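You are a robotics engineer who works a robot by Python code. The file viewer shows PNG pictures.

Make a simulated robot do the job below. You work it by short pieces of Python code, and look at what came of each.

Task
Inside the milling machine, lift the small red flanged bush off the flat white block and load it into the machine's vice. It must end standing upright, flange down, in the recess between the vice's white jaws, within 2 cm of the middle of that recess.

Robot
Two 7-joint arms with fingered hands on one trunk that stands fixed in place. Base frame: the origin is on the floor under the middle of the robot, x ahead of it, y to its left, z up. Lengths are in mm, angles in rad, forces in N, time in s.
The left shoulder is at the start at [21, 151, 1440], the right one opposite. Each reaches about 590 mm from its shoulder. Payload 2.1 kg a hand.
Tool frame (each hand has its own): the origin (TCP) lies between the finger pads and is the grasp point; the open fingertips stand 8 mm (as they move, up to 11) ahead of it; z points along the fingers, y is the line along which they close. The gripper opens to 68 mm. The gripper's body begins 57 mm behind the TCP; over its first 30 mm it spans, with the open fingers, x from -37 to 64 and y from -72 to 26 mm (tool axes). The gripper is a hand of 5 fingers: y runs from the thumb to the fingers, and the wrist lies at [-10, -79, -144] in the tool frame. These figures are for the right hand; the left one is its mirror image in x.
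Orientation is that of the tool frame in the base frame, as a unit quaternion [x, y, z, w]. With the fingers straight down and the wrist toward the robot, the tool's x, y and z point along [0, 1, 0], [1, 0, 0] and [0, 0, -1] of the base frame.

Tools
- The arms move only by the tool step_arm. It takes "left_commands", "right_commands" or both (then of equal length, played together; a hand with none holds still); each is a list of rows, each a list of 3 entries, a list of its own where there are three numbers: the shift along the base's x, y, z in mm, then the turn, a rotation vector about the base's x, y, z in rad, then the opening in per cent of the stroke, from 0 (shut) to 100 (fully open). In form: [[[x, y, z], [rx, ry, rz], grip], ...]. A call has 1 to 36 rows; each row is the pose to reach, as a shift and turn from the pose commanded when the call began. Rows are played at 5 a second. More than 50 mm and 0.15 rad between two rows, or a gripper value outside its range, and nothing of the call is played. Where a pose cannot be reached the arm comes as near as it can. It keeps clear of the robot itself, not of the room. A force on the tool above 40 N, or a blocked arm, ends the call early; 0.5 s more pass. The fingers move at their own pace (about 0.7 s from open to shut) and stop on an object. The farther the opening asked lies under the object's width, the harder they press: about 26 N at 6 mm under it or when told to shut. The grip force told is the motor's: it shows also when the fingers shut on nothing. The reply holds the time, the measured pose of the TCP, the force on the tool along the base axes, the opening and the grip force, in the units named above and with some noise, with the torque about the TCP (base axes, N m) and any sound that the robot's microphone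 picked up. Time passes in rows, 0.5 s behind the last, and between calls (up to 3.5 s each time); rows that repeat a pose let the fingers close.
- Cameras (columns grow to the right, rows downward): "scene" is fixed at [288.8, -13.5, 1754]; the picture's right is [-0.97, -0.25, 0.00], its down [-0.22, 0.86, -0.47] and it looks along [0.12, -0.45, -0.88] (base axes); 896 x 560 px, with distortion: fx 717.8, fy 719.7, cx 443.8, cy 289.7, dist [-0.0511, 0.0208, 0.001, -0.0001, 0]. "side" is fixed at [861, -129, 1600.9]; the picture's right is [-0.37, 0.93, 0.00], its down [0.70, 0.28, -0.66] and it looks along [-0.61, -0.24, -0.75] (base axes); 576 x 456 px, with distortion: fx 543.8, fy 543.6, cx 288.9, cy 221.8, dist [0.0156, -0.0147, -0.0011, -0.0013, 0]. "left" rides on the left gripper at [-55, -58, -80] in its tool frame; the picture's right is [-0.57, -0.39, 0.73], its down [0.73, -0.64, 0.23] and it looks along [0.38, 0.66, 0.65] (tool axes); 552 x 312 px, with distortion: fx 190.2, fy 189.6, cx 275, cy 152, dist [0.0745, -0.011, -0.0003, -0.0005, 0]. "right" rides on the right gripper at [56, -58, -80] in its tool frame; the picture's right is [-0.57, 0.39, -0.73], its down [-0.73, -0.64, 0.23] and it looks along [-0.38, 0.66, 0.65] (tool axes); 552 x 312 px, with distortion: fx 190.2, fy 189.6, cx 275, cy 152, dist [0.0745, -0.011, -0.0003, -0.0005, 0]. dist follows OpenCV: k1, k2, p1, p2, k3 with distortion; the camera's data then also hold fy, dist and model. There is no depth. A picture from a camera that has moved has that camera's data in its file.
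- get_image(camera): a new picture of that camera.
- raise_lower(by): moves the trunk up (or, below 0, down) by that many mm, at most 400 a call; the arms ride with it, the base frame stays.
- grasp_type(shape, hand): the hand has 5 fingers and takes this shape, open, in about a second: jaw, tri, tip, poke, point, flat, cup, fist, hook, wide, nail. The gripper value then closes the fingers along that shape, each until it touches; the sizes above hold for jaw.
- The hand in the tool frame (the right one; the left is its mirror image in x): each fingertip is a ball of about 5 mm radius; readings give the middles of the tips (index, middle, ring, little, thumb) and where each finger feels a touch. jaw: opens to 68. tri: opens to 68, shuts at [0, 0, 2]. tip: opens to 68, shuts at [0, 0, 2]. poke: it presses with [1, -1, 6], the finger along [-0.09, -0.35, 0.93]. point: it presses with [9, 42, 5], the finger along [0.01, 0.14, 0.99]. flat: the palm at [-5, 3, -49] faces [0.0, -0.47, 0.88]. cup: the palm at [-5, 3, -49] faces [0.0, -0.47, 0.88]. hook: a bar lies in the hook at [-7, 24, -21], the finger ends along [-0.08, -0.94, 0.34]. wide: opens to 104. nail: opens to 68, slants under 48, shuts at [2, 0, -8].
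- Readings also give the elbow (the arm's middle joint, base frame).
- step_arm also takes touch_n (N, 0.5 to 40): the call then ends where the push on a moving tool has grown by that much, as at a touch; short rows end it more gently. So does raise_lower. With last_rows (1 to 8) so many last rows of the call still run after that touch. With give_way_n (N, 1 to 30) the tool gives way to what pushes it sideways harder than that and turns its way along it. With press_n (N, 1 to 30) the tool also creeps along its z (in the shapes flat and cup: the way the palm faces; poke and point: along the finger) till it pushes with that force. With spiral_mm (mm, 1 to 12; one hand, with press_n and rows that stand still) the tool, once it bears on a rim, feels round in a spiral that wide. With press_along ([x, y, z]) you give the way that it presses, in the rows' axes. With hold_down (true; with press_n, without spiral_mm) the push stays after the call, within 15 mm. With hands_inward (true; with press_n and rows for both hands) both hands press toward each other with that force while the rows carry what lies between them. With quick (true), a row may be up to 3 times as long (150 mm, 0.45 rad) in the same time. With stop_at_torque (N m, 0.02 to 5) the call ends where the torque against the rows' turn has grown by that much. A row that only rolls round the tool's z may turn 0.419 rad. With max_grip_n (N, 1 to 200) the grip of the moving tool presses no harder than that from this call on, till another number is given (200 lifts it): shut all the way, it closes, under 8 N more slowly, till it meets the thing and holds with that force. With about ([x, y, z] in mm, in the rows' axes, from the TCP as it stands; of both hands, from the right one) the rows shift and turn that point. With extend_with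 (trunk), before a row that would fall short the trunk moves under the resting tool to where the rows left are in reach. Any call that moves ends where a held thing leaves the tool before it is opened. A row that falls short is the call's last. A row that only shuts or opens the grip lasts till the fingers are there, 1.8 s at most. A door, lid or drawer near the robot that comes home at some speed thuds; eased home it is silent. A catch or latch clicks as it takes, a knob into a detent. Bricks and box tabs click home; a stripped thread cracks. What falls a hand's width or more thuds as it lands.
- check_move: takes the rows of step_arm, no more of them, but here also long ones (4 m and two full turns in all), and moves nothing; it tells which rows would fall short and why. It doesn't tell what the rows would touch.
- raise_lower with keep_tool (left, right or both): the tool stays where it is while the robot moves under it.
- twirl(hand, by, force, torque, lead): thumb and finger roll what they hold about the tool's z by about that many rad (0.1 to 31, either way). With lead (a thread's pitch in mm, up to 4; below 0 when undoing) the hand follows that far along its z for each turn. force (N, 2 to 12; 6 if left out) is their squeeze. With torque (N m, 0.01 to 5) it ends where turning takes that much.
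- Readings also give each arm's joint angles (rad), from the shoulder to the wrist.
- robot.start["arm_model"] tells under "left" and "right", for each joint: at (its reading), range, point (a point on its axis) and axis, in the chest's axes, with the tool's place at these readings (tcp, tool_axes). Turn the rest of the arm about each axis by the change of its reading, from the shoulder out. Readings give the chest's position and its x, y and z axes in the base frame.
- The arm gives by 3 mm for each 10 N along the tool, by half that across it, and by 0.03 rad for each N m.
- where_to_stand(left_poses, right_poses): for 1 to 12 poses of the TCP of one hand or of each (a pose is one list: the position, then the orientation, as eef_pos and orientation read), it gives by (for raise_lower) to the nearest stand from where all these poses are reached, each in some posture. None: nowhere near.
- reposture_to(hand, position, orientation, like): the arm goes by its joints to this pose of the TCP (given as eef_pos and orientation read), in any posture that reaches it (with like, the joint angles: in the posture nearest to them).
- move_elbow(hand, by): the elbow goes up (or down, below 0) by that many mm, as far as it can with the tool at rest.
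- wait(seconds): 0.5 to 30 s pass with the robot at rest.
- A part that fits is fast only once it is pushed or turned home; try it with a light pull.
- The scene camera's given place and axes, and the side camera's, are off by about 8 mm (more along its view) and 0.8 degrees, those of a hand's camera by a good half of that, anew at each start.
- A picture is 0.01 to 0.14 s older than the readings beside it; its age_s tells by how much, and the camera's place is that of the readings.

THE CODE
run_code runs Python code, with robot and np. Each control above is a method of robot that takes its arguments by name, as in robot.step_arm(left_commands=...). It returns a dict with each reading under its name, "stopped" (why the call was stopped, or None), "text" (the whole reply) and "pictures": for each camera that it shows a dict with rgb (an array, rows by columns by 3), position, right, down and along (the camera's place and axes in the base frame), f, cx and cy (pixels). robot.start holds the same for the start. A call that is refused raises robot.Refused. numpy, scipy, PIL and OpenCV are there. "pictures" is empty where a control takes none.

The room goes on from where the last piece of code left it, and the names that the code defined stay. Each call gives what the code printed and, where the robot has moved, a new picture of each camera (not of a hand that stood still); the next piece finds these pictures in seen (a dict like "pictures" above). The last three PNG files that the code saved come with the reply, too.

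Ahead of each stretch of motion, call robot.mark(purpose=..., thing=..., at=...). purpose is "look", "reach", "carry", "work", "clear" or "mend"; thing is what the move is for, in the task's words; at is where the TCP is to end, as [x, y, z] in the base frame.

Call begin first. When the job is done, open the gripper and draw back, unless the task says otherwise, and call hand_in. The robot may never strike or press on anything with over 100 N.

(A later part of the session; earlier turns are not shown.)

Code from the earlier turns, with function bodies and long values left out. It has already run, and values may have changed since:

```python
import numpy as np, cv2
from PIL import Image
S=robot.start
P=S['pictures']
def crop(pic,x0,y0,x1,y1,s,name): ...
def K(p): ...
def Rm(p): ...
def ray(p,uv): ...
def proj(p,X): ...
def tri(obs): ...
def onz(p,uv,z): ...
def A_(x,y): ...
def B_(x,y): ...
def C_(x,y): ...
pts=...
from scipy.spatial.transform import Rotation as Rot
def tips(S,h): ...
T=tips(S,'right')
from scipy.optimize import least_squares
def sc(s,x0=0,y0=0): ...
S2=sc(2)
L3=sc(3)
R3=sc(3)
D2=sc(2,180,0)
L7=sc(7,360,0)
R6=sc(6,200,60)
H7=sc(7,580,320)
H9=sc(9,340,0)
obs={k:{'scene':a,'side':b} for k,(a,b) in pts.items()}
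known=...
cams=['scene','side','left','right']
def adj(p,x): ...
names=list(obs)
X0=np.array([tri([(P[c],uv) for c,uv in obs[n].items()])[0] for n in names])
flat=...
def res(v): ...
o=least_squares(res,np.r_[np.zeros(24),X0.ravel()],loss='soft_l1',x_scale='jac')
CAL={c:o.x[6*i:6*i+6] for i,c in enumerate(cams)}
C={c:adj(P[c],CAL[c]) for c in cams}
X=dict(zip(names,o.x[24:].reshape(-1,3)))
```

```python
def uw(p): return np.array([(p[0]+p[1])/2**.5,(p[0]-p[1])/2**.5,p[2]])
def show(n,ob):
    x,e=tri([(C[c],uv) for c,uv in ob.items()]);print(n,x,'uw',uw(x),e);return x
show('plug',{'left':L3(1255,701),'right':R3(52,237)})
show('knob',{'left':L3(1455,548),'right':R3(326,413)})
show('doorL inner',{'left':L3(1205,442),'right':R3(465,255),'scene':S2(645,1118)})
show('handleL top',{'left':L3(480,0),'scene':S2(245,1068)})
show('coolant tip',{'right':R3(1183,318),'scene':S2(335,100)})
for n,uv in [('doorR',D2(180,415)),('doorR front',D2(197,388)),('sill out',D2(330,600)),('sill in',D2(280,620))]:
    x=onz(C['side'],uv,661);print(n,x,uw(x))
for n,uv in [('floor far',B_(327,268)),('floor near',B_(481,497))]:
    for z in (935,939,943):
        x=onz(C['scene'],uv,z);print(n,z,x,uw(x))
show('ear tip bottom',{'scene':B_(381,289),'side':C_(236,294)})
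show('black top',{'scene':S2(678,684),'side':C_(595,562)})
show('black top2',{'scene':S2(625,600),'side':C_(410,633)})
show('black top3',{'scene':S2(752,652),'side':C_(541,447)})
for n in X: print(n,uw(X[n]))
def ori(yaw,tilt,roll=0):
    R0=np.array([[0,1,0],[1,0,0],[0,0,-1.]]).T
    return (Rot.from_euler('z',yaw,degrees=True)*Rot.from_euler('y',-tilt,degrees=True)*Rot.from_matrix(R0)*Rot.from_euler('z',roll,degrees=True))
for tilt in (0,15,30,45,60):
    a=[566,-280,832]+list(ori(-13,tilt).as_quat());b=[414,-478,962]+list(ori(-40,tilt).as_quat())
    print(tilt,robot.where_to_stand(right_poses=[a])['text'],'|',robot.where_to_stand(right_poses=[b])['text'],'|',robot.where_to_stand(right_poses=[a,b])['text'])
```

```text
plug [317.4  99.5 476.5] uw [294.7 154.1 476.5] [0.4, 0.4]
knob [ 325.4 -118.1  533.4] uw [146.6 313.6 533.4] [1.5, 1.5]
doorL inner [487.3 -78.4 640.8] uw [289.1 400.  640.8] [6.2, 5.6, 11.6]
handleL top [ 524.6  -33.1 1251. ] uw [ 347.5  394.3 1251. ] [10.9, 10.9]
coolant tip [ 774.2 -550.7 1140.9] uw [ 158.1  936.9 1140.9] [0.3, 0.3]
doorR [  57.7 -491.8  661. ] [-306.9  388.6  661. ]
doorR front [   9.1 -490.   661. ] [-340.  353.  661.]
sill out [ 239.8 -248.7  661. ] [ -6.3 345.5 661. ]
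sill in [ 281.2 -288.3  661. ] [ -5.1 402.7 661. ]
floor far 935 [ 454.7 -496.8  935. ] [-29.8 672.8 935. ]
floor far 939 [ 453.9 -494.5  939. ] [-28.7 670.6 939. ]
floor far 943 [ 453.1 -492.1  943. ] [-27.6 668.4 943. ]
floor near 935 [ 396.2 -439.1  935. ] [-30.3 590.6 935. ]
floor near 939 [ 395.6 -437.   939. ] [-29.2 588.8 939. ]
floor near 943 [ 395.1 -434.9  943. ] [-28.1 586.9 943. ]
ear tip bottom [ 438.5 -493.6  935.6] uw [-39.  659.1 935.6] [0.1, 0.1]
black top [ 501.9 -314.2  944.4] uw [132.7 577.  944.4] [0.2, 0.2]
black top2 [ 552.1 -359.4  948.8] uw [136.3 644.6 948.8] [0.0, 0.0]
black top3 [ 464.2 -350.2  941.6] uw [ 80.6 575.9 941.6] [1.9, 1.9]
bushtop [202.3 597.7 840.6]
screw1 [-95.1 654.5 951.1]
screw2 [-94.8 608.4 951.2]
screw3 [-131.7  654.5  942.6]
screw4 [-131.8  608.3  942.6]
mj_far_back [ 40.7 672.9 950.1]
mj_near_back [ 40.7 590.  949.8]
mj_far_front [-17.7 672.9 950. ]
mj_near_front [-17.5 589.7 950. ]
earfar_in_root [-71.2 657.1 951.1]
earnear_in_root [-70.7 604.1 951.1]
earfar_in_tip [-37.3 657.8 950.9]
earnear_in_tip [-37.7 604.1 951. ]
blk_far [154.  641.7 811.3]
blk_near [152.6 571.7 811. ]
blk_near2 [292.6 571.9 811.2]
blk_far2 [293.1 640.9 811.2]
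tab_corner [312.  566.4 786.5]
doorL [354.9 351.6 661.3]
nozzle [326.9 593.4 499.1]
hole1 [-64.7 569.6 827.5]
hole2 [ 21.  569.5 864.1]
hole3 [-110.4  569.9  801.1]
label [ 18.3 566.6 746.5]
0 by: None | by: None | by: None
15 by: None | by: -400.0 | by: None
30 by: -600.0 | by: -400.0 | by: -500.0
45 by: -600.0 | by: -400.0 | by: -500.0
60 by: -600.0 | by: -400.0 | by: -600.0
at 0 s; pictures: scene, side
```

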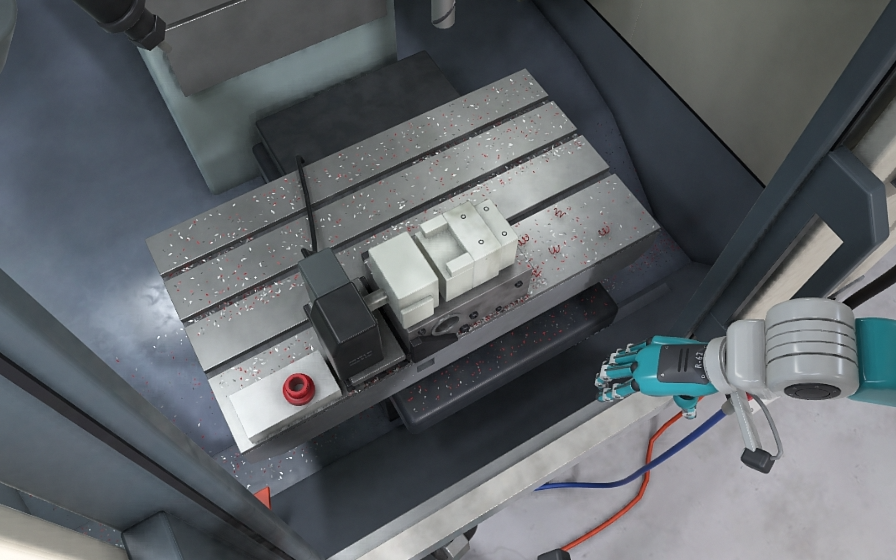

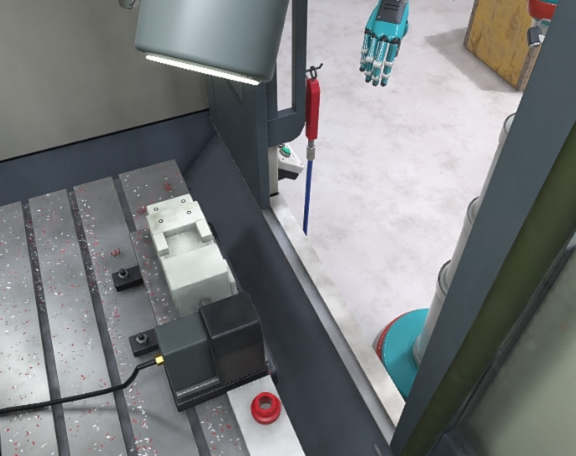

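```python
def circ(c,r,n=72):
    a=np.linspace(0,2*np.pi,n);return np.c_[c[0]+r*np.cos(a),c[1]+r*np.sin(a),np.full(n,c[2])]
def overlay(pic,box,s,curves,name=None,cam=None):
    x0,y0,x1,y1=box
    im=cv2.resize(np.ascontiguousarray(pic['rgb'][y0:y1,x0:x1].astype(np.uint8)),None,fx=s,fy=s,interpolation=cv2.INTER_CUBIC)
    for cu in curves:
        uv=(proj(cam or pic,cu)-[x0,y0]+.5)*s-.5
        if len(uv)==1: cv2.circle(im,tuple(int(round(t)) for t in uv[0]),3,(0,255,0),-1)
        else: cv2.polylines(im,[np.round(uv*16).astype(np.int32)],False,(0,255,0),1,cv2.LINE_AA,4)
    if name:Image.fromarray(im).save(name)
    return im
B=X['bushtop'].copy()
def bushc(c,zb,rf=22,rb=16,h=30,hf=10,ri=10):
    return [circ([c[0],c[1],zb],rf),circ([c[0],c[1],zb+hf],rf),circ([c[0],c[1],zb+h],rb),circ([c[0],c[1],zb+h],ri)]
cu=bushc(B,811)
ims=[overlay(C['scene'],(275,365,325,415),12,cu),overlay(C['side'],(240,383,290,433),12,cu),overlay(C['left'],(400,2,450,52),12,cu)]
ims2=[overlay(C['scene'],(275,365,325,415),12,[]),overlay(C['side'],(240,383,290,433),12,[]),overlay(C['left'],(400,2,450,52),12,[])]
Image.fromarray(np.vstack([np.hstack(ims),np.hstack(ims2)])).save('a.png')
AM=S['arm_model']
def fk(h,q,chest=None):
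    m=AM[h];R=np.eye(3);t=np.zeros(3);ps=[];ax=[]
    for i in range(7):
        p=np.array(m['point'][i]);a=np.array(m['axis'][i]);a=a/np.linalg.norm(a)
        ps.append(R@p+t);ax.append(R@a)
        Ri=Rot.from_rotvec(a*(q[i]-m['at'][i])).as_matrix()
        t=R@(p-Ri@p)+t;R=R@Ri
    tcp=R@np.array(m['tcp'])+t;Rt=R@np.array(m['tool_axes']).T
    return tcp,Rt,np.array(ps),np.array(ax)
q=np.array(AM['right']['at']);
for e in (0.035,0.1,0.2,0.3,0.4,0.5,0.7,1,2.5):
    q2=q.copy();q2[3]=e;t,Rt,ps,ax=fk('right',q2);print(e,np.linalg.norm(ps[5]-ps[1]))
print(fk('right',q)[1].round(2), np.linalg.norm(ps[3]-ps[1]),np.linalg.norm(ps[5]-ps[3]))
print(fk('right',np.array([0,0,0,0,0,0,0.]))[:3])
for z in (476,550,600,660,700,800):
    c=onz(C['left'],L3(1331,884),z);a=onz(C['left'],L3(1245,806),z);b=onz(C['left'],L3(1381,828),z);e=onz(C['left'],L3(1290,769),z)
    print(z,c,uw(c),np.linalg.norm(a-b).round(),np.linalg.norm(c-e).round(),proj(C['right'],c),proj(C['side'],c),proj(C['scene'],c))
show('ring',{'left':L3(1432,770),'right':R3(0,348)})
```

```text
0.035 420.78856229699005
0.1 421.97668990169734
0.2 422.93539776869676
0.3 422.83863118375433
0.4 421.6866331436157
0.5 419.48229658410406
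0.7 411.9413819803007
1 392.9608997658639
2.5 181.27448548195866
[[-0.  1.  0.]
 [ 1.  0. -0.]
 [-0.  0. -1.]] 219.84617349410473 203.17726250739773
(array([  -4.8, -139.8, -582.2]), array([[-0. ,  0.8, -0.6],
       [ 1. , -0. , -0. ],
       [-0. , -0.6, -0.8]]), array([[  17.7,  -89.7,    0.3],
       [  17.7, -148.9,    0.4],
       [  17.8, -149. ,  -65.1],
       [  43.4, -149.2, -217.9],
       [  18.1, -149.3, -282.6],
       [  18.3, -149.5, -419.6],
       [  18.4, -149.5, -474.6]]))
476 [181.9 168.1 476. ] [247.5   9.8 476. ] 99.0 91.0 [[-116.5   74.5]] [[529.1 385.4]] [[480.4 800.1]]
550 [187.6 145.3 550. ] [235.5  29.9 550. ] 90.0 82.0 [[-113.9   64.8]] [[529.3 368.4]] [[482.6 789.8]]
600 [191.5 130.  600. ] [227.3  43.5 600. ] 83.0 76.0 [[-111.9   57.2]] [[529.4 356.1]] [[484.3 782.2]]
660 [196.2 111.6 660. ] [217.6  59.8 660. ] 76.0 69.0 [[-109.    46.5]] [[529.6 340.1]] [[486.5 772.3]]
700 [199.3  99.3 700. ] [211.1  70.7 700. ] 71.0 65.0 [[-106.8   38.2]] [[529.8 328.7]] [[488.1 765.1]]
800 [207.1  68.6 800. ] [194.9  97.9 800. ] 58.0 53.0 [[-99.7  11.8]] [[530.2 297.2]] [[492.5 744.8]]
ring [220.6  21.6 541.1] uw [171.3 140.7 541.1] [3.9, 3.9]
at 0 s; pictures: a.png
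```

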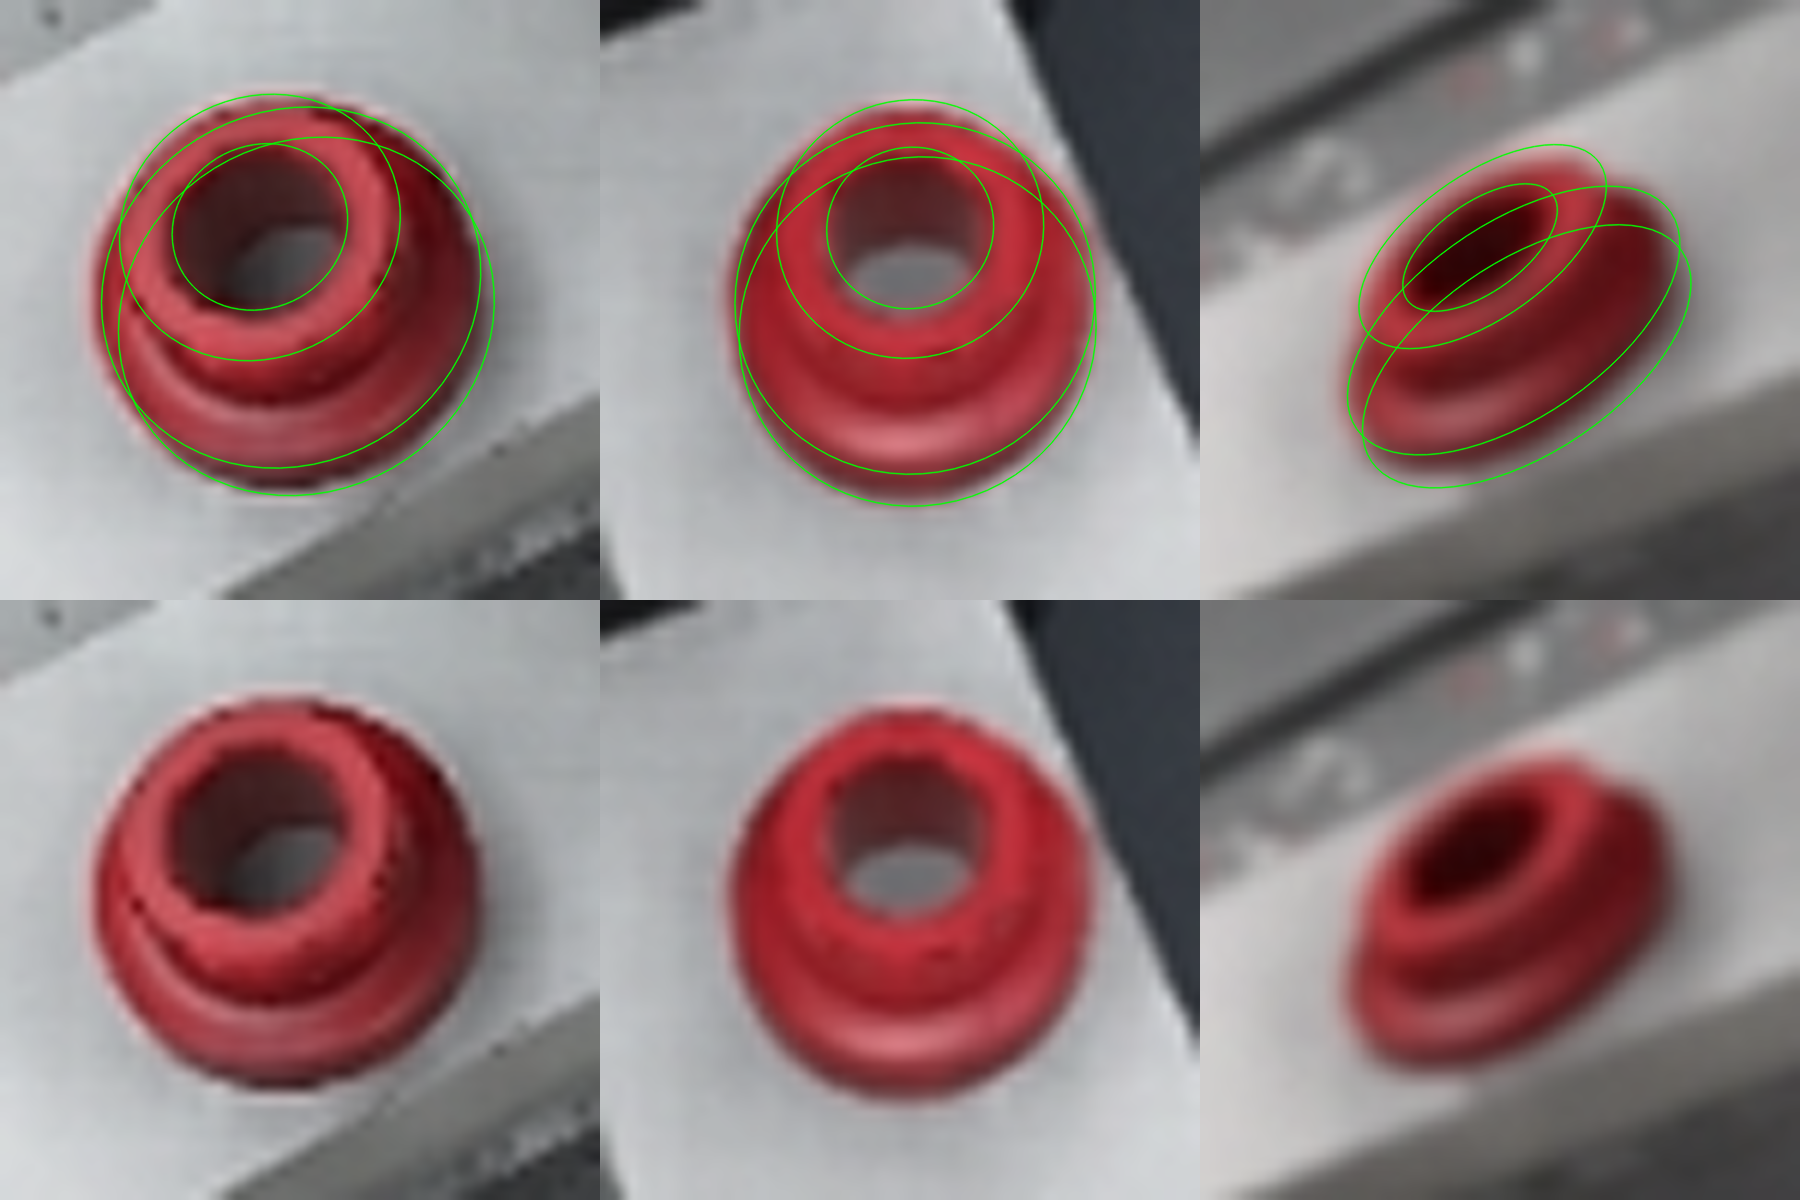

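```python
U=np.array([1,1,0])/2**.5;W=np.array([1,-1,0])/2**.5;Z=np.array([0,0,1.])
def xyz(u,w,z): return u*U+w*W+z*Z
def gori(lean=60,b=4,yaw=0):
    y=U;z=np.sin(np.radians(lean))*W-np.cos(np.radians(lean))*Z;x=np.cross(y,z)
    R=Rot.from_matrix(np.c_[x,y,z])
    Rb=Rot.from_rotvec(np.cross(U,Z)*np.radians(b))
    return Rot.from_euler('z',yaw,degrees=True)*Rb*R
for lean in (50,55,60,65):
    G=gori(lean);wr=G.apply([-10,-79,-144])
    a=list(xyz(202,598,833))+list(G.as_quat());b=list(xyz(-46,631,959))+list(G.as_quat());c=list(xyz(-46,631,995))+list(G.as_quat())
    print(lean,wr,np.linalg.norm((np.array(a[:3])+wr-[21.4,-150.6,0])[:2]).round(1),robot.where_to_stand(right_poses=[a])['text'],'|',robot.where_to_stand(right_poses=[a,b,c])['text'])
G=gori(60)
R0=Rot.from_quat(S['right_orientation']);p0=np.array(S['right_eef_pos'])
def rows_between(p0,R0,way,g,step=40,rstep=.12):
    rows=[];pp,Rp=p0,R0
    for p,R in way:
        d=(R*Rp.inv()).as_rotvec();n=max(1,int(np.ceil(max(np.linalg.norm(p-pp)/step,np.linalg.norm(d)/rstep))))
        for i in range(1,n+1):
            t=i/n;rows.append([list(map(float,pp+(p-pp)*t-p0)),list(map(float,(Rot.from_rotvec(d*t)*Rp*R0.inv()).as_rotvec())),g])
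        pp,Rp=p,R
    return rows
# emulate: after -280, to standoff; then after -200 more, to grasp; then the vice
way=[(xyz(170,490,890+280),G),(xyz(170,490,890+480),G),(xyz(202,598,833+480),G),(xyz(190,590,995+480),G),(xyz(-46,631,995+480),G),(xyz(-46,631,959+480),G)]
rows=rows_between(p0,R0,way,100,50,.14);print(len(rows))
print(robot.check_move(right_commands=rows)['text'])
for n,uv in [('gun top',(314,78)),('gun bot',(312,138)),('box',(303,168)),('handle',(302,125))]:
    print(n,[uw(onz(C['side'],uv,z)) for z in (600,700,800,900,1000)])
print([uw(onz(C['scene'],S2(1770,380),z)) for z in (1100,1200,1250,1300)])
print([uw(onz(C['scene'],S2(888,50),z)) for z in (1000,1100,1200,1300)])
print([uw(onz(C['side'],(255,80),z)) for z in (1100,1200,1300,1400)])
```

```text
50 [-134.1   12.8   94.5] 426.4 by: -600.0 | by: None
55 [-139.6   19.1   85.1] 419.5 by: -600.0 | by: -500.0
60 [-144.4   24.9   75. ] 413.4 by: -600.0 | by: -500.0
65 [-148.5   30.1   64.2] 408.1 by: -600.0 | by: -500.0
27
every row is in reach
right fingertips at the last pose, as now bent (base frame): [[440.0, -451.0, 1438.0], [445.0, -455.0, 1447.0], [446.0, -458.0, 1458.0], [440.0, -456.0, 1472.0], [387.0, -506.0, 1436.0]]
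gun top [array([-827.1,   25.5,  600. ]), array([-692.9,   92.7,  700. ]), array([-558.7,  160. ,  800. ]), array([-424.5,  227.2,  900. ]), array([-290.3,  294.4, 1000. ])]
gun bot [array([-561.6,  157. ,  600. ]), array([-453.9,  211.1,  700. ]), array([-346.3,  265.2,  800. ]), array([-238.7,  319.2,  900. ]), array([-131.1,  373.3, 1000. ])]
box [array([-458.4,  232.1,  600. ]), array([-361.1,  278.6,  700. ]), array([-263.8,  325.2,  800. ]), array([-166.5,  371.7,  900. ]), array([ -69.2,  418.3, 1000. ])]
handle [array([-626.,  159.,  600.]), array([-511.9,  212.8,  700. ]), array([-397.9,  266.7,  800. ]), array([-283.8,  320.6,  900. ]), array([-169.7,  374.4, 1000. ])]
[array([-482.8,  360.2, 1100. ]), array([-381. ,  337.3, 1200. ]), array([-330.2,  325.8, 1250. ]), array([-279.3,  314.4, 1300. ])]
[array([-228.9,  935.9, 1000. ]), array([-173.4,  841.2, 1100. ]), array([-117.8,  746.5, 1200. ]), array([ -62.3,  651.8, 1300. ])]
[array([-188.2,  450.1, 1100. ]), array([ -47.6,  499.6, 1200. ]), array([  93. ,  549.1, 1300. ]), array([ 233.7,  598.6, 1400. ])]
at 0 s; pictures: scene, side
```

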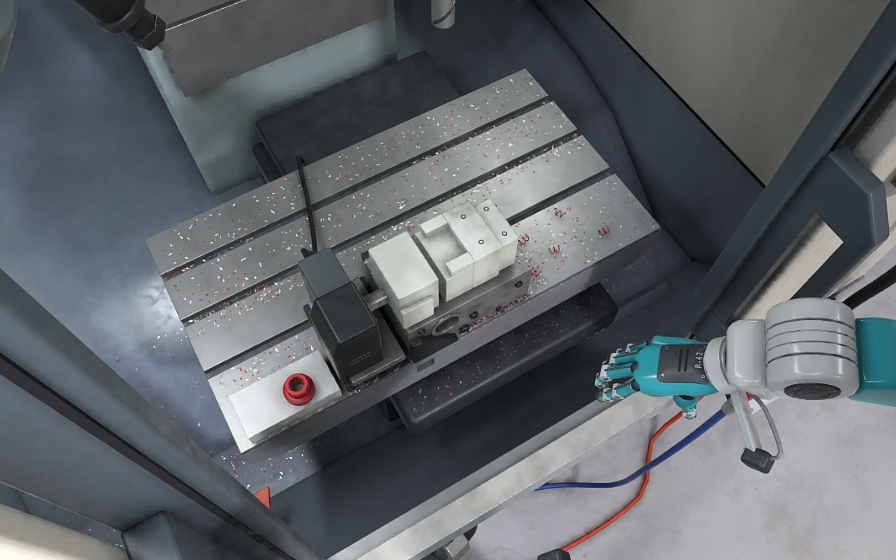

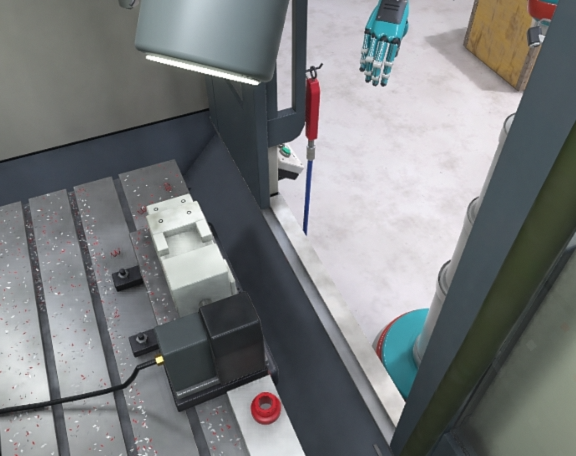

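```python
robot.mark(purpose="reach",thing="small red flanged bush",at=[566,-280,833])
r=robot.grasp_type(shape='tip',hand='right');print(r['text'])
r=robot.raise_lower(by=-280);print(r['text'])
```

```text
time: 0.9
left_eef_pos: [299.7, -20.3, 1184.5]
left_orientation: [0.707, 0.707, 0.0, -0.001]
left_contact_force: [-0.9, -0.7, -0.7]
left_wrist_torque: [0.01, -0.02, -0.01]
left_opening: 67.6
left_finger_force: 0.0
left_shape: jaw
left_fingertips: [[-4.6, 37.1, 1.6], [7.1, 38.8, 2.8], [17.7, 38.8, 0.0], [27.8, 37.1, -12.3], [0.8, -38.8, 0.8]]
left_joint angles: [0.483, 0.133, -0.977, 1.955, -0.066, -1.751, 0.97]
left_elbow: [135.9, 161.4, 1250.7]
right_eef_pos: [166.0, -249.0, 1159.6]
right_orientation: [0.707, 0.707, -0.002, 0.0]
right_contact_force: [-0.1, 0.5, -0.5]
right_wrist_torque: [0.0, 0.01, 0.04]
right_opening: 65.2
right_finger_force: 0.1
right_shape: tip
right_fingertips: [[0.3, 37.4, 1.8], [-5.7, -2.6, -27.4], [-15.9, -5.7, -34.7], [-24.1, -6.1, -36.2], [0.3, -39.3, 1.1]]
right_joint angles: [-0.935, 0.487, 0.504, 2.482, 0.606, -0.99, 0.129]
right_elbow: [-116.0, -264.1, 1313.1]
trunk travel left (down, up): [-679.0, 225.0]
chest position: [3.6, -1.7, 1439.0]
chest axes: [[1.0, 0.0, -0.0074], [0.0, 1.0, 0.0013], [0.0074, -0.0013, 1.0]]
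time: 4.9
left_eef_pos: [298.9, -21.5, 905.5]
left_orientation: [0.707, 0.707, 0.0, -0.001]
left_contact_force: [-1.0, -0.1, 0.5]
left_wrist_torque: [0.0, 0.04, -0.01]
left_opening: 67.6
left_finger_force: 0.0
left_shape: jaw
left_fingertips: [[-4.6, 37.1, 1.6], [7.1, 38.8, 2.8], [17.7, 38.8, 0.0], [27.8, 37.1, -12.3], [0.8, -38.8, 0.8]]
left_joint angles: [0.258, -0.077, -0.752, 2.016, -0.36, -1.712, 0.628]
left_elbow: [92.0, 120.3, 950.0]
right_eef_pos: [166.2, -248.9, 880.9]
right_orientation: [0.707, 0.707, -0.001, -0.001]
right_contact_force: [-0.2, -0.3, 0.0]
right_wrist_torque: [0.02, 0.0, 0.0]
right_opening: 65.0
right_finger_force: 0.1
right_shape: tip
right_fingertips: [[0.3, 37.4, 1.8], [-5.9, -1.5, -30.8], [-16.8, -5.3, -35.9], [-23.7, -5.1, -39.6], [0.3, -39.3, 1.1]]
right_joint angles: [-0.976, 0.48, 0.536, 2.513, 0.614, -0.929, 0.136]
right_elbow: [-117.3, -265.2, 1045.4]
trunk travel left (down, up): [-399.0, 505.0]
chest position: [16.4, -2.1, 1159.7]
chest axes: [[0.9979, 0.0001, -0.0652], [0.0, 1.0, 0.0016], [0.0652, -0.0016, 0.9979]]
at 5 s; pictures: scene, right, left, side
```

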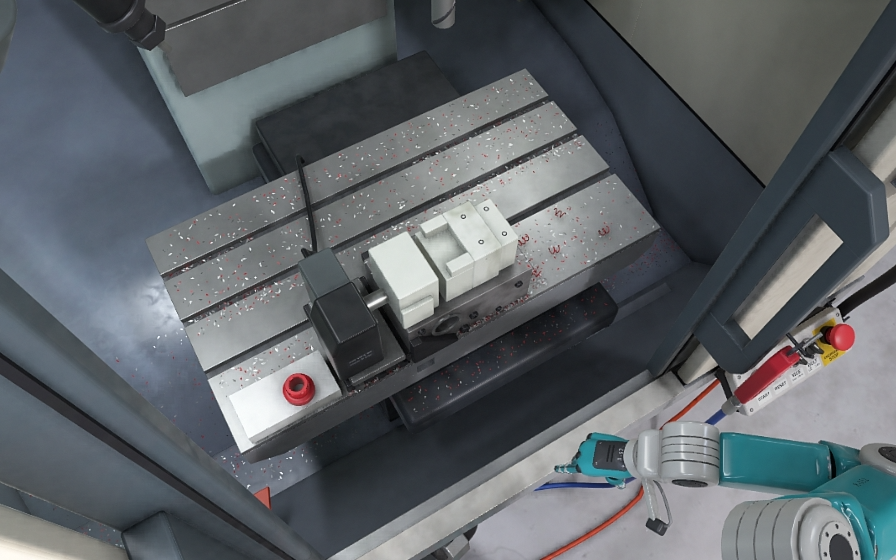

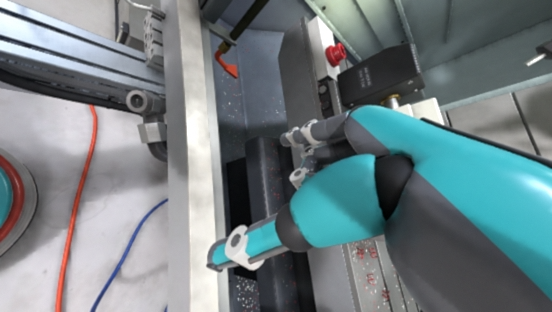

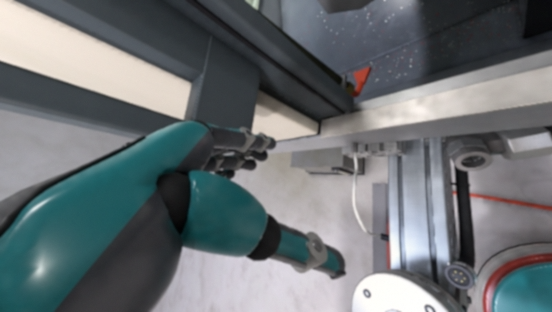

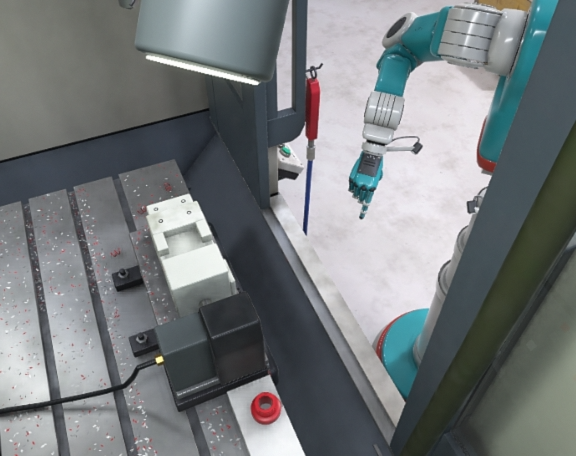

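```python
P1={k:adj(v,CAL[k]) for k,v in seen.items()}
crop(seen['left'],330,220,490,312,6,'a.png');crop(P['left'],380,220,540,312,6,'b.png')
x,e=tri([(C['left'],L3(1245,806)),(P1['left'],(367,293))]);print('plate screw',x,uw(x),e)
x,e=tri([(C['left'],L3(1381,828)),(P1['left'],(429,309))]);print('plate screw2',x,uw(x),e)
x,e=tri([(C['left'],L3(1432,770)),(P1['left'],(459,273))]);print('ring',x,uw(x),e)
x,e=tri([(C['scene'],(788,355)),(C['side'],(314,82))]);print('gun top',x,uw(x),e)
x,e=tri([(C['scene'],(728,408)),(C['side'],(311,152))]);print('gun bottom',x,uw(x),e)
x,e=tri([(C['scene'],(735,371)),(C['side'],(302,130))]);print('handle bottom',x,uw(x),e)
def state(r,h='right'): return np.array(r[h+'_eef_pos']),Rot.from_quat(r[h+'_orientation'])
p0,R0=state(r)
rows=rows_between(p0,R0,[(xyz(170,490,880),G)],100,45,.13);print(len(rows))
print(robot.check_move(right_commands=rows)['text'])
for lean in (45,50,55,60):
    Gl=gori(lean)
    a=list(xyz(202,598,833))+list(Gl.as_quat());b=list(xyz(-46,631,959))+list(Gl.as_quat());c=list(xyz(-46,631,995))+list(Gl.as_quat())
    print(lean,robot.where_to_stand(right_poses=[a])['text'],'|',robot.where_to_stand(right_poses=[a,b,c])['text'])
```

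```text
plate screw [251.8 142.1 598.8] [278.5  77.6 598.8] [0.0, 0.0]
plate screw2 [206.1  73.5 595.8] [197.7  93.7 595.8] [0.7, 0.7]
ring [217.5  31.4 492.9] [176.  131.5 492.9] [1.1, 1.1]
gun top [ -38.6 -428.3  962.3] [-330.2  275.5  962.3] [1.6, 1.6]
gun bottom [ -30.8 -422.2  781.1] [-320.3  276.8  781.1] [2.7, 2.7]
handle bottom [ -11.1 -441.7  856.1] [-320.1  304.5  856.1] [1.5, 1.5]
10
every row is in reach
right fingertips at the last pose, as now bent (base frame): [[494.0, -200.0, 881.0], [447.0, -212.0, 900.0], [445.0, -215.0, 912.0], [445.0, -216.0, 920.0], [440.0, -254.0, 876.0]]
45 by: -300.0 | by: None
50 by: -300.0 | by: None
55 by: -300.0 | by: -200.0
60 by: -300.0 | by: -200.0
at 5 s; pictures: scene, side, a.png, b.png
```

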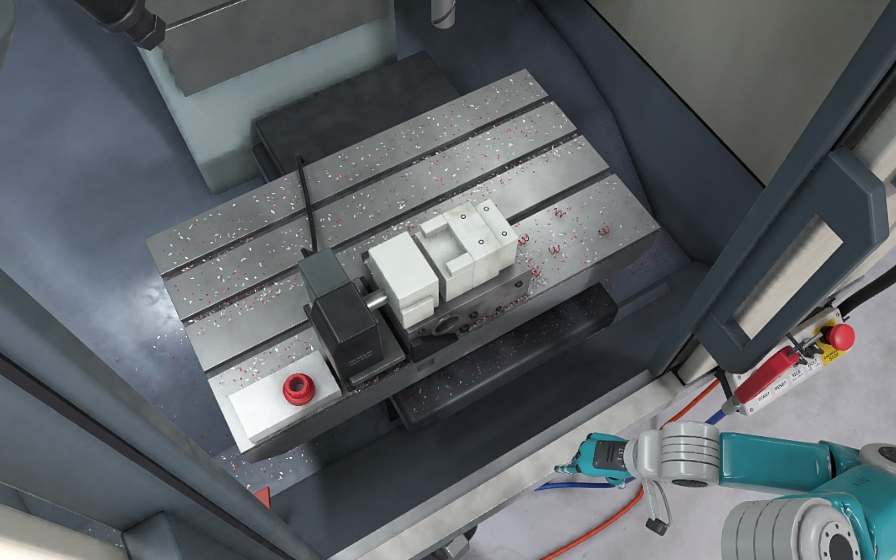

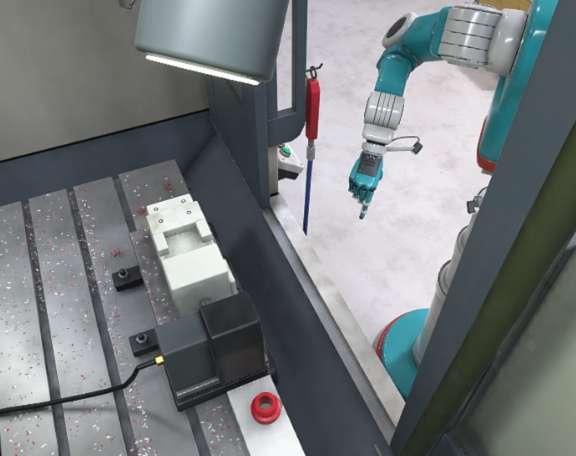

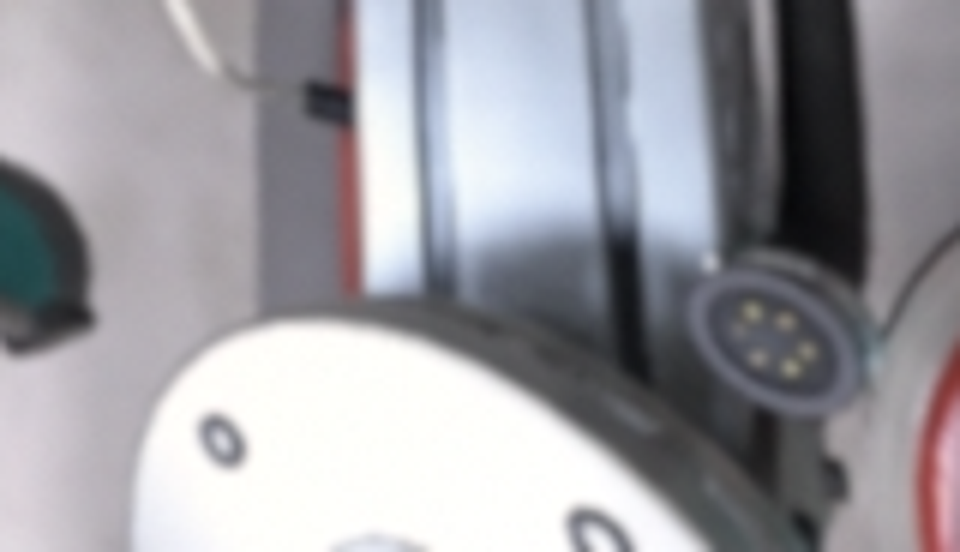

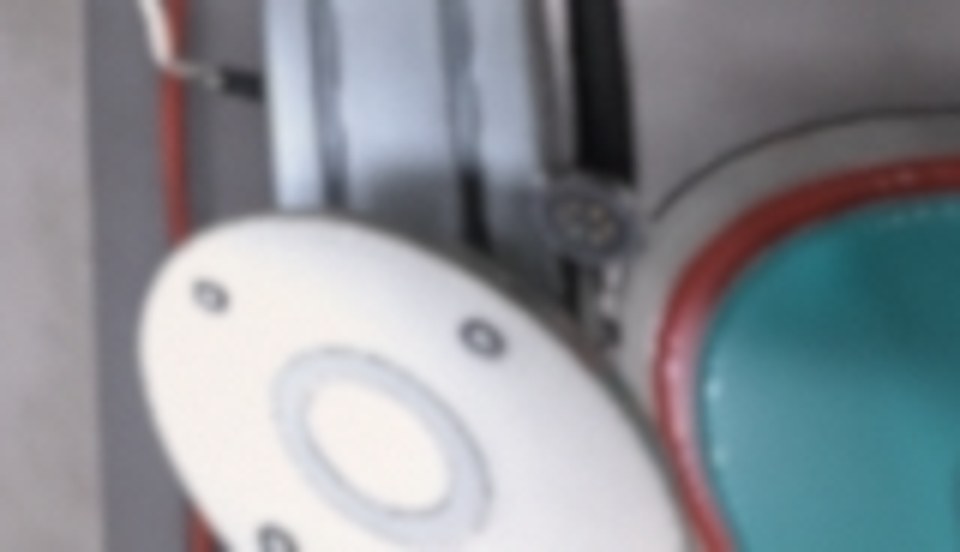

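```python
def smooth_rows(p0,R0,p1,R1,g0,g1,n):
    d=(R1*R0.inv()).as_rotvec();rows=[]
    for i in range(1,n+1):
        t=i/n;s=.5*t+.5*(3*t*t-2*t**3)
        rows.append([list(map(float,(p1-p0)*s)),list(map(float,d*s)),float(g0+(g1-g0)*s)])
    return rows
so=xyz(200,500,885)
rows=smooth_rows(p0,R0,so,G,100,82,12)
c=robot.check_move(right_commands=rows)['text'];print(c)
if c.startswith('every'):
    robot.mark(purpose="reach",thing="small red flanged bush",at=[566,-280,833])
    r=robot.step_arm(right_commands=rows);print(r['text'])
    if not r['stopped']:
        r=robot.raise_lower(by=-200,keep_tool='right');print(r['text'])
```

```text
every row is in reach
right fingertips at the last pose, as now bent (base frame): [[523.0, -186.0, 886.0], [475.0, -197.0, 905.0], [473.0, -201.0, 917.0], [473.0, -201.0, 925.0], [468.0, -240.0, 881.0]]
time: 8.3
left_eef_pos: [298.8, -19.9, 904.2]
left_orientation: [0.707, 0.707, 0.0, -0.001]
left_contact_force: [0.0, 0.1, 0.3]
left_wrist_torque: [-0.01, 0.01, 0.01]
left_opening: 67.6
left_finger_force: 0.1
left_shape: jaw
left_fingertips: [[-4.6, 37.1, 1.6], [7.1, 38.8, 2.8], [17.7, 38.8, 0.0], [27.8, 37.1, -12.3], [0.8, -38.8, 0.8]]
left_joint angles: [0.253, -0.075, -0.757, 2.021, -0.365, -1.714, 0.632]
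left_elbow: [92.7, 114.6, 948.8]
right_eef_pos: [494.6, -211.4, 884.3]
right_orientation: [0.347, 0.794, -0.162, 0.473]
right_contact_force: [0.5, -0.7, -0.2]
right_wrist_torque: [0.0, 0.01, 0.01]
right_opening: 56.1
right_finger_force: 0.1
right_shape: tip
right_fingertips: [[-0.2, 33.4, 2.9], [-5.9, -1.5, -30.8], [-15.9, -5.0, -37.5], [-24.6, -5.8, -41.4], [0.4, -31.6, 2.2]]
right_joint angles: [0.557, 0.421, -0.496, 1.236, -0.173, -0.457, -0.368]
right_elbow: [150.5, -230.7, 990.1]
right joints allow a turn about the tool's z of: [0.524, -1.571]
trunk travel left (down, up): [-399.0, 505.0]
chest position: [18.7, -1.4, 1160.6]
chest axes: [[0.9977, 0.0001, -0.0672], [0.0, 1.0, 0.0012], [0.0672, -0.0012, 0.9977]]
time: 11.7
left_eef_pos: [298.9, -19.6, 704.5]
left_orientation: [0.707, 0.707, 0.0, -0.001]
left_contact_force: [-0.3, -0.5, 0.0]
left_wrist_torque: [-0.01, 0.01, -0.01]
left_opening: 67.6
left_finger_force: 0.1
left_shape: jaw
left_fingertips: [[-4.6, 37.1, 1.6], [7.1, 38.8, 2.8], [17.7, 38.8, 0.0], [27.8, 37.1, -12.3], [0.8, -38.8, 0.8]]
left_joint angles: [0.351, 0.002, -0.867, 2.117, -0.358, -1.789, 0.731]
left_elbow: [114.5, 132.3, 747.1]
right_eef_pos: [495.0, -212.4, 885.9]
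right_orientation: [0.348, 0.793, -0.163, 0.473]
right_contact_force: [0.3, 1.3, -0.4]
right_wrist_torque: [0.04, 0.0, 0.02]
right_opening: 56.1
right_finger_force: 0.0
right_shape: tip
right_fingertips: [[-0.2, 33.4, 2.9], [-5.9, -1.5, -30.8], [-15.9, -5.0, -37.5], [-24.6, -5.8, -41.4], [0.4, -31.6, 2.2]]
right_joint angles: [0.981, 0.67, -0.461, 1.868, 0.337, -1.222, -0.564]
right_elbow: [201.7, -277.2, 854.1]
trunk travel left (down, up): [-199.0, 705.0]
chest position: [41.1, -0.8, 960.7]
chest axes: [[0.9851, 0.0002, -0.1721], [0.0, 1.0, 0.0013], [0.1721, -0.0013, 0.9851]]
at 12 s; pictures: scene, right, left, side
```

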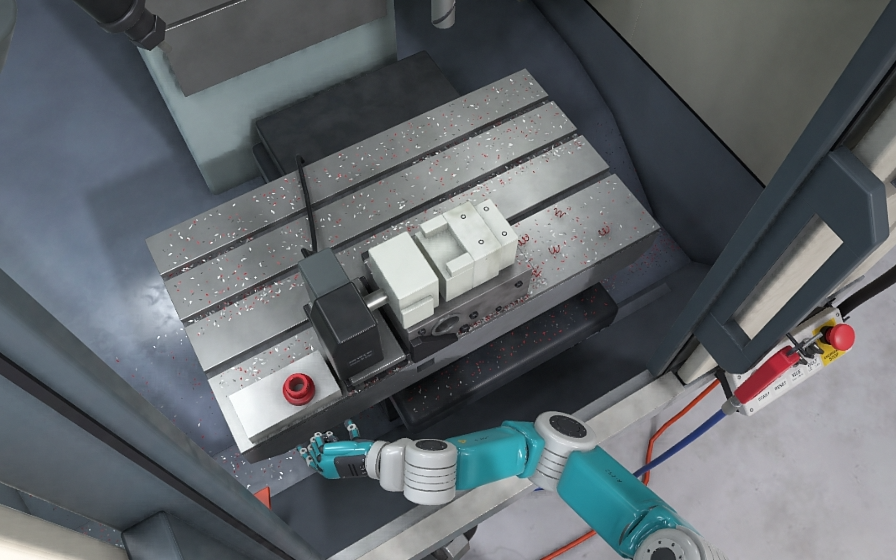

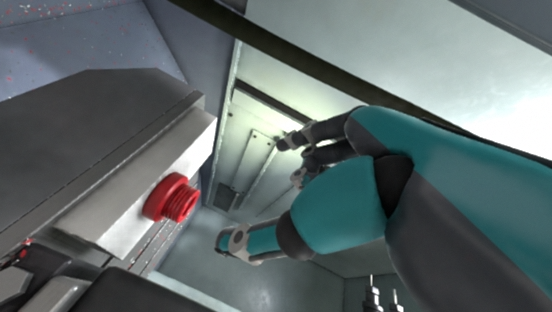

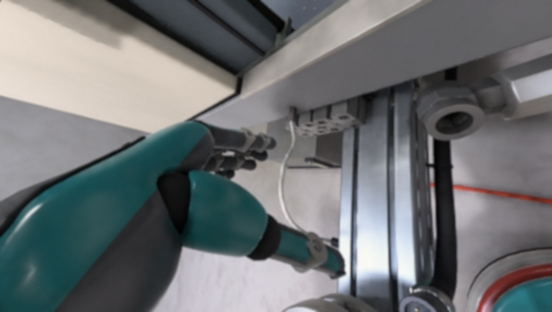

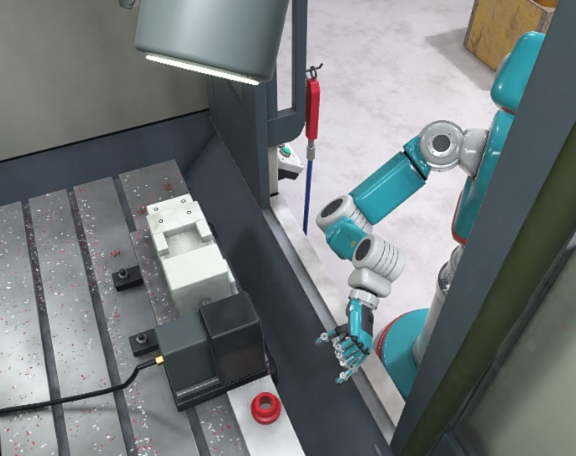

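```python
r2=r;P2raw=dict(seen)
P2={k:adj(v,CAL[k]) for k,v in seen.items()}
T2=tips(r,'right');print(T2,[uw(t) for t in T2])
tp=[t[None] for t in T2]
a=overlay(P2['scene'],(280,400,400,490),8,tp);b=overlay(P2['side'],(300,305,390,395),8,tp)
Image.fromarray(np.hstack([a,b])).save('a.png')
cu=bushc(B,811,22,15.5,28,14)
blk=np.array([X['blk_far'],X['blk_near'],X['blk_near2'],X['blk_far2'],X['blk_far']])
a=overlay(P2['right'],(125,155,215,245),10,cu);b=overlay(P2['right'],(125,155,215,245),10,[])
Image.fromarray(np.hstack([a,b])).save('b.png')
overlay(P2['right'],(0,50,340,312),5,[x[None] for x in blk]+tp+[X['tab_corner'][None]],'c.png');
```

```text
[[ 520.5 -190.6  887. ]
 [ 476.2 -197.7  906.3]
 [ 472.5 -200.2  918. ]
 [ 472.2 -201.9  927.4]
 [ 474.  -235.8  882.2]] [array([233.2, 502.8, 887. ]), array([196.9, 476.5, 906.3]), array([192.6, 475.7, 918. ]), array([191.1, 476.7, 927.4]), array([168.4, 501.9, 882.2])]
at 12 s; pictures: a.png, b.png, c.png
```

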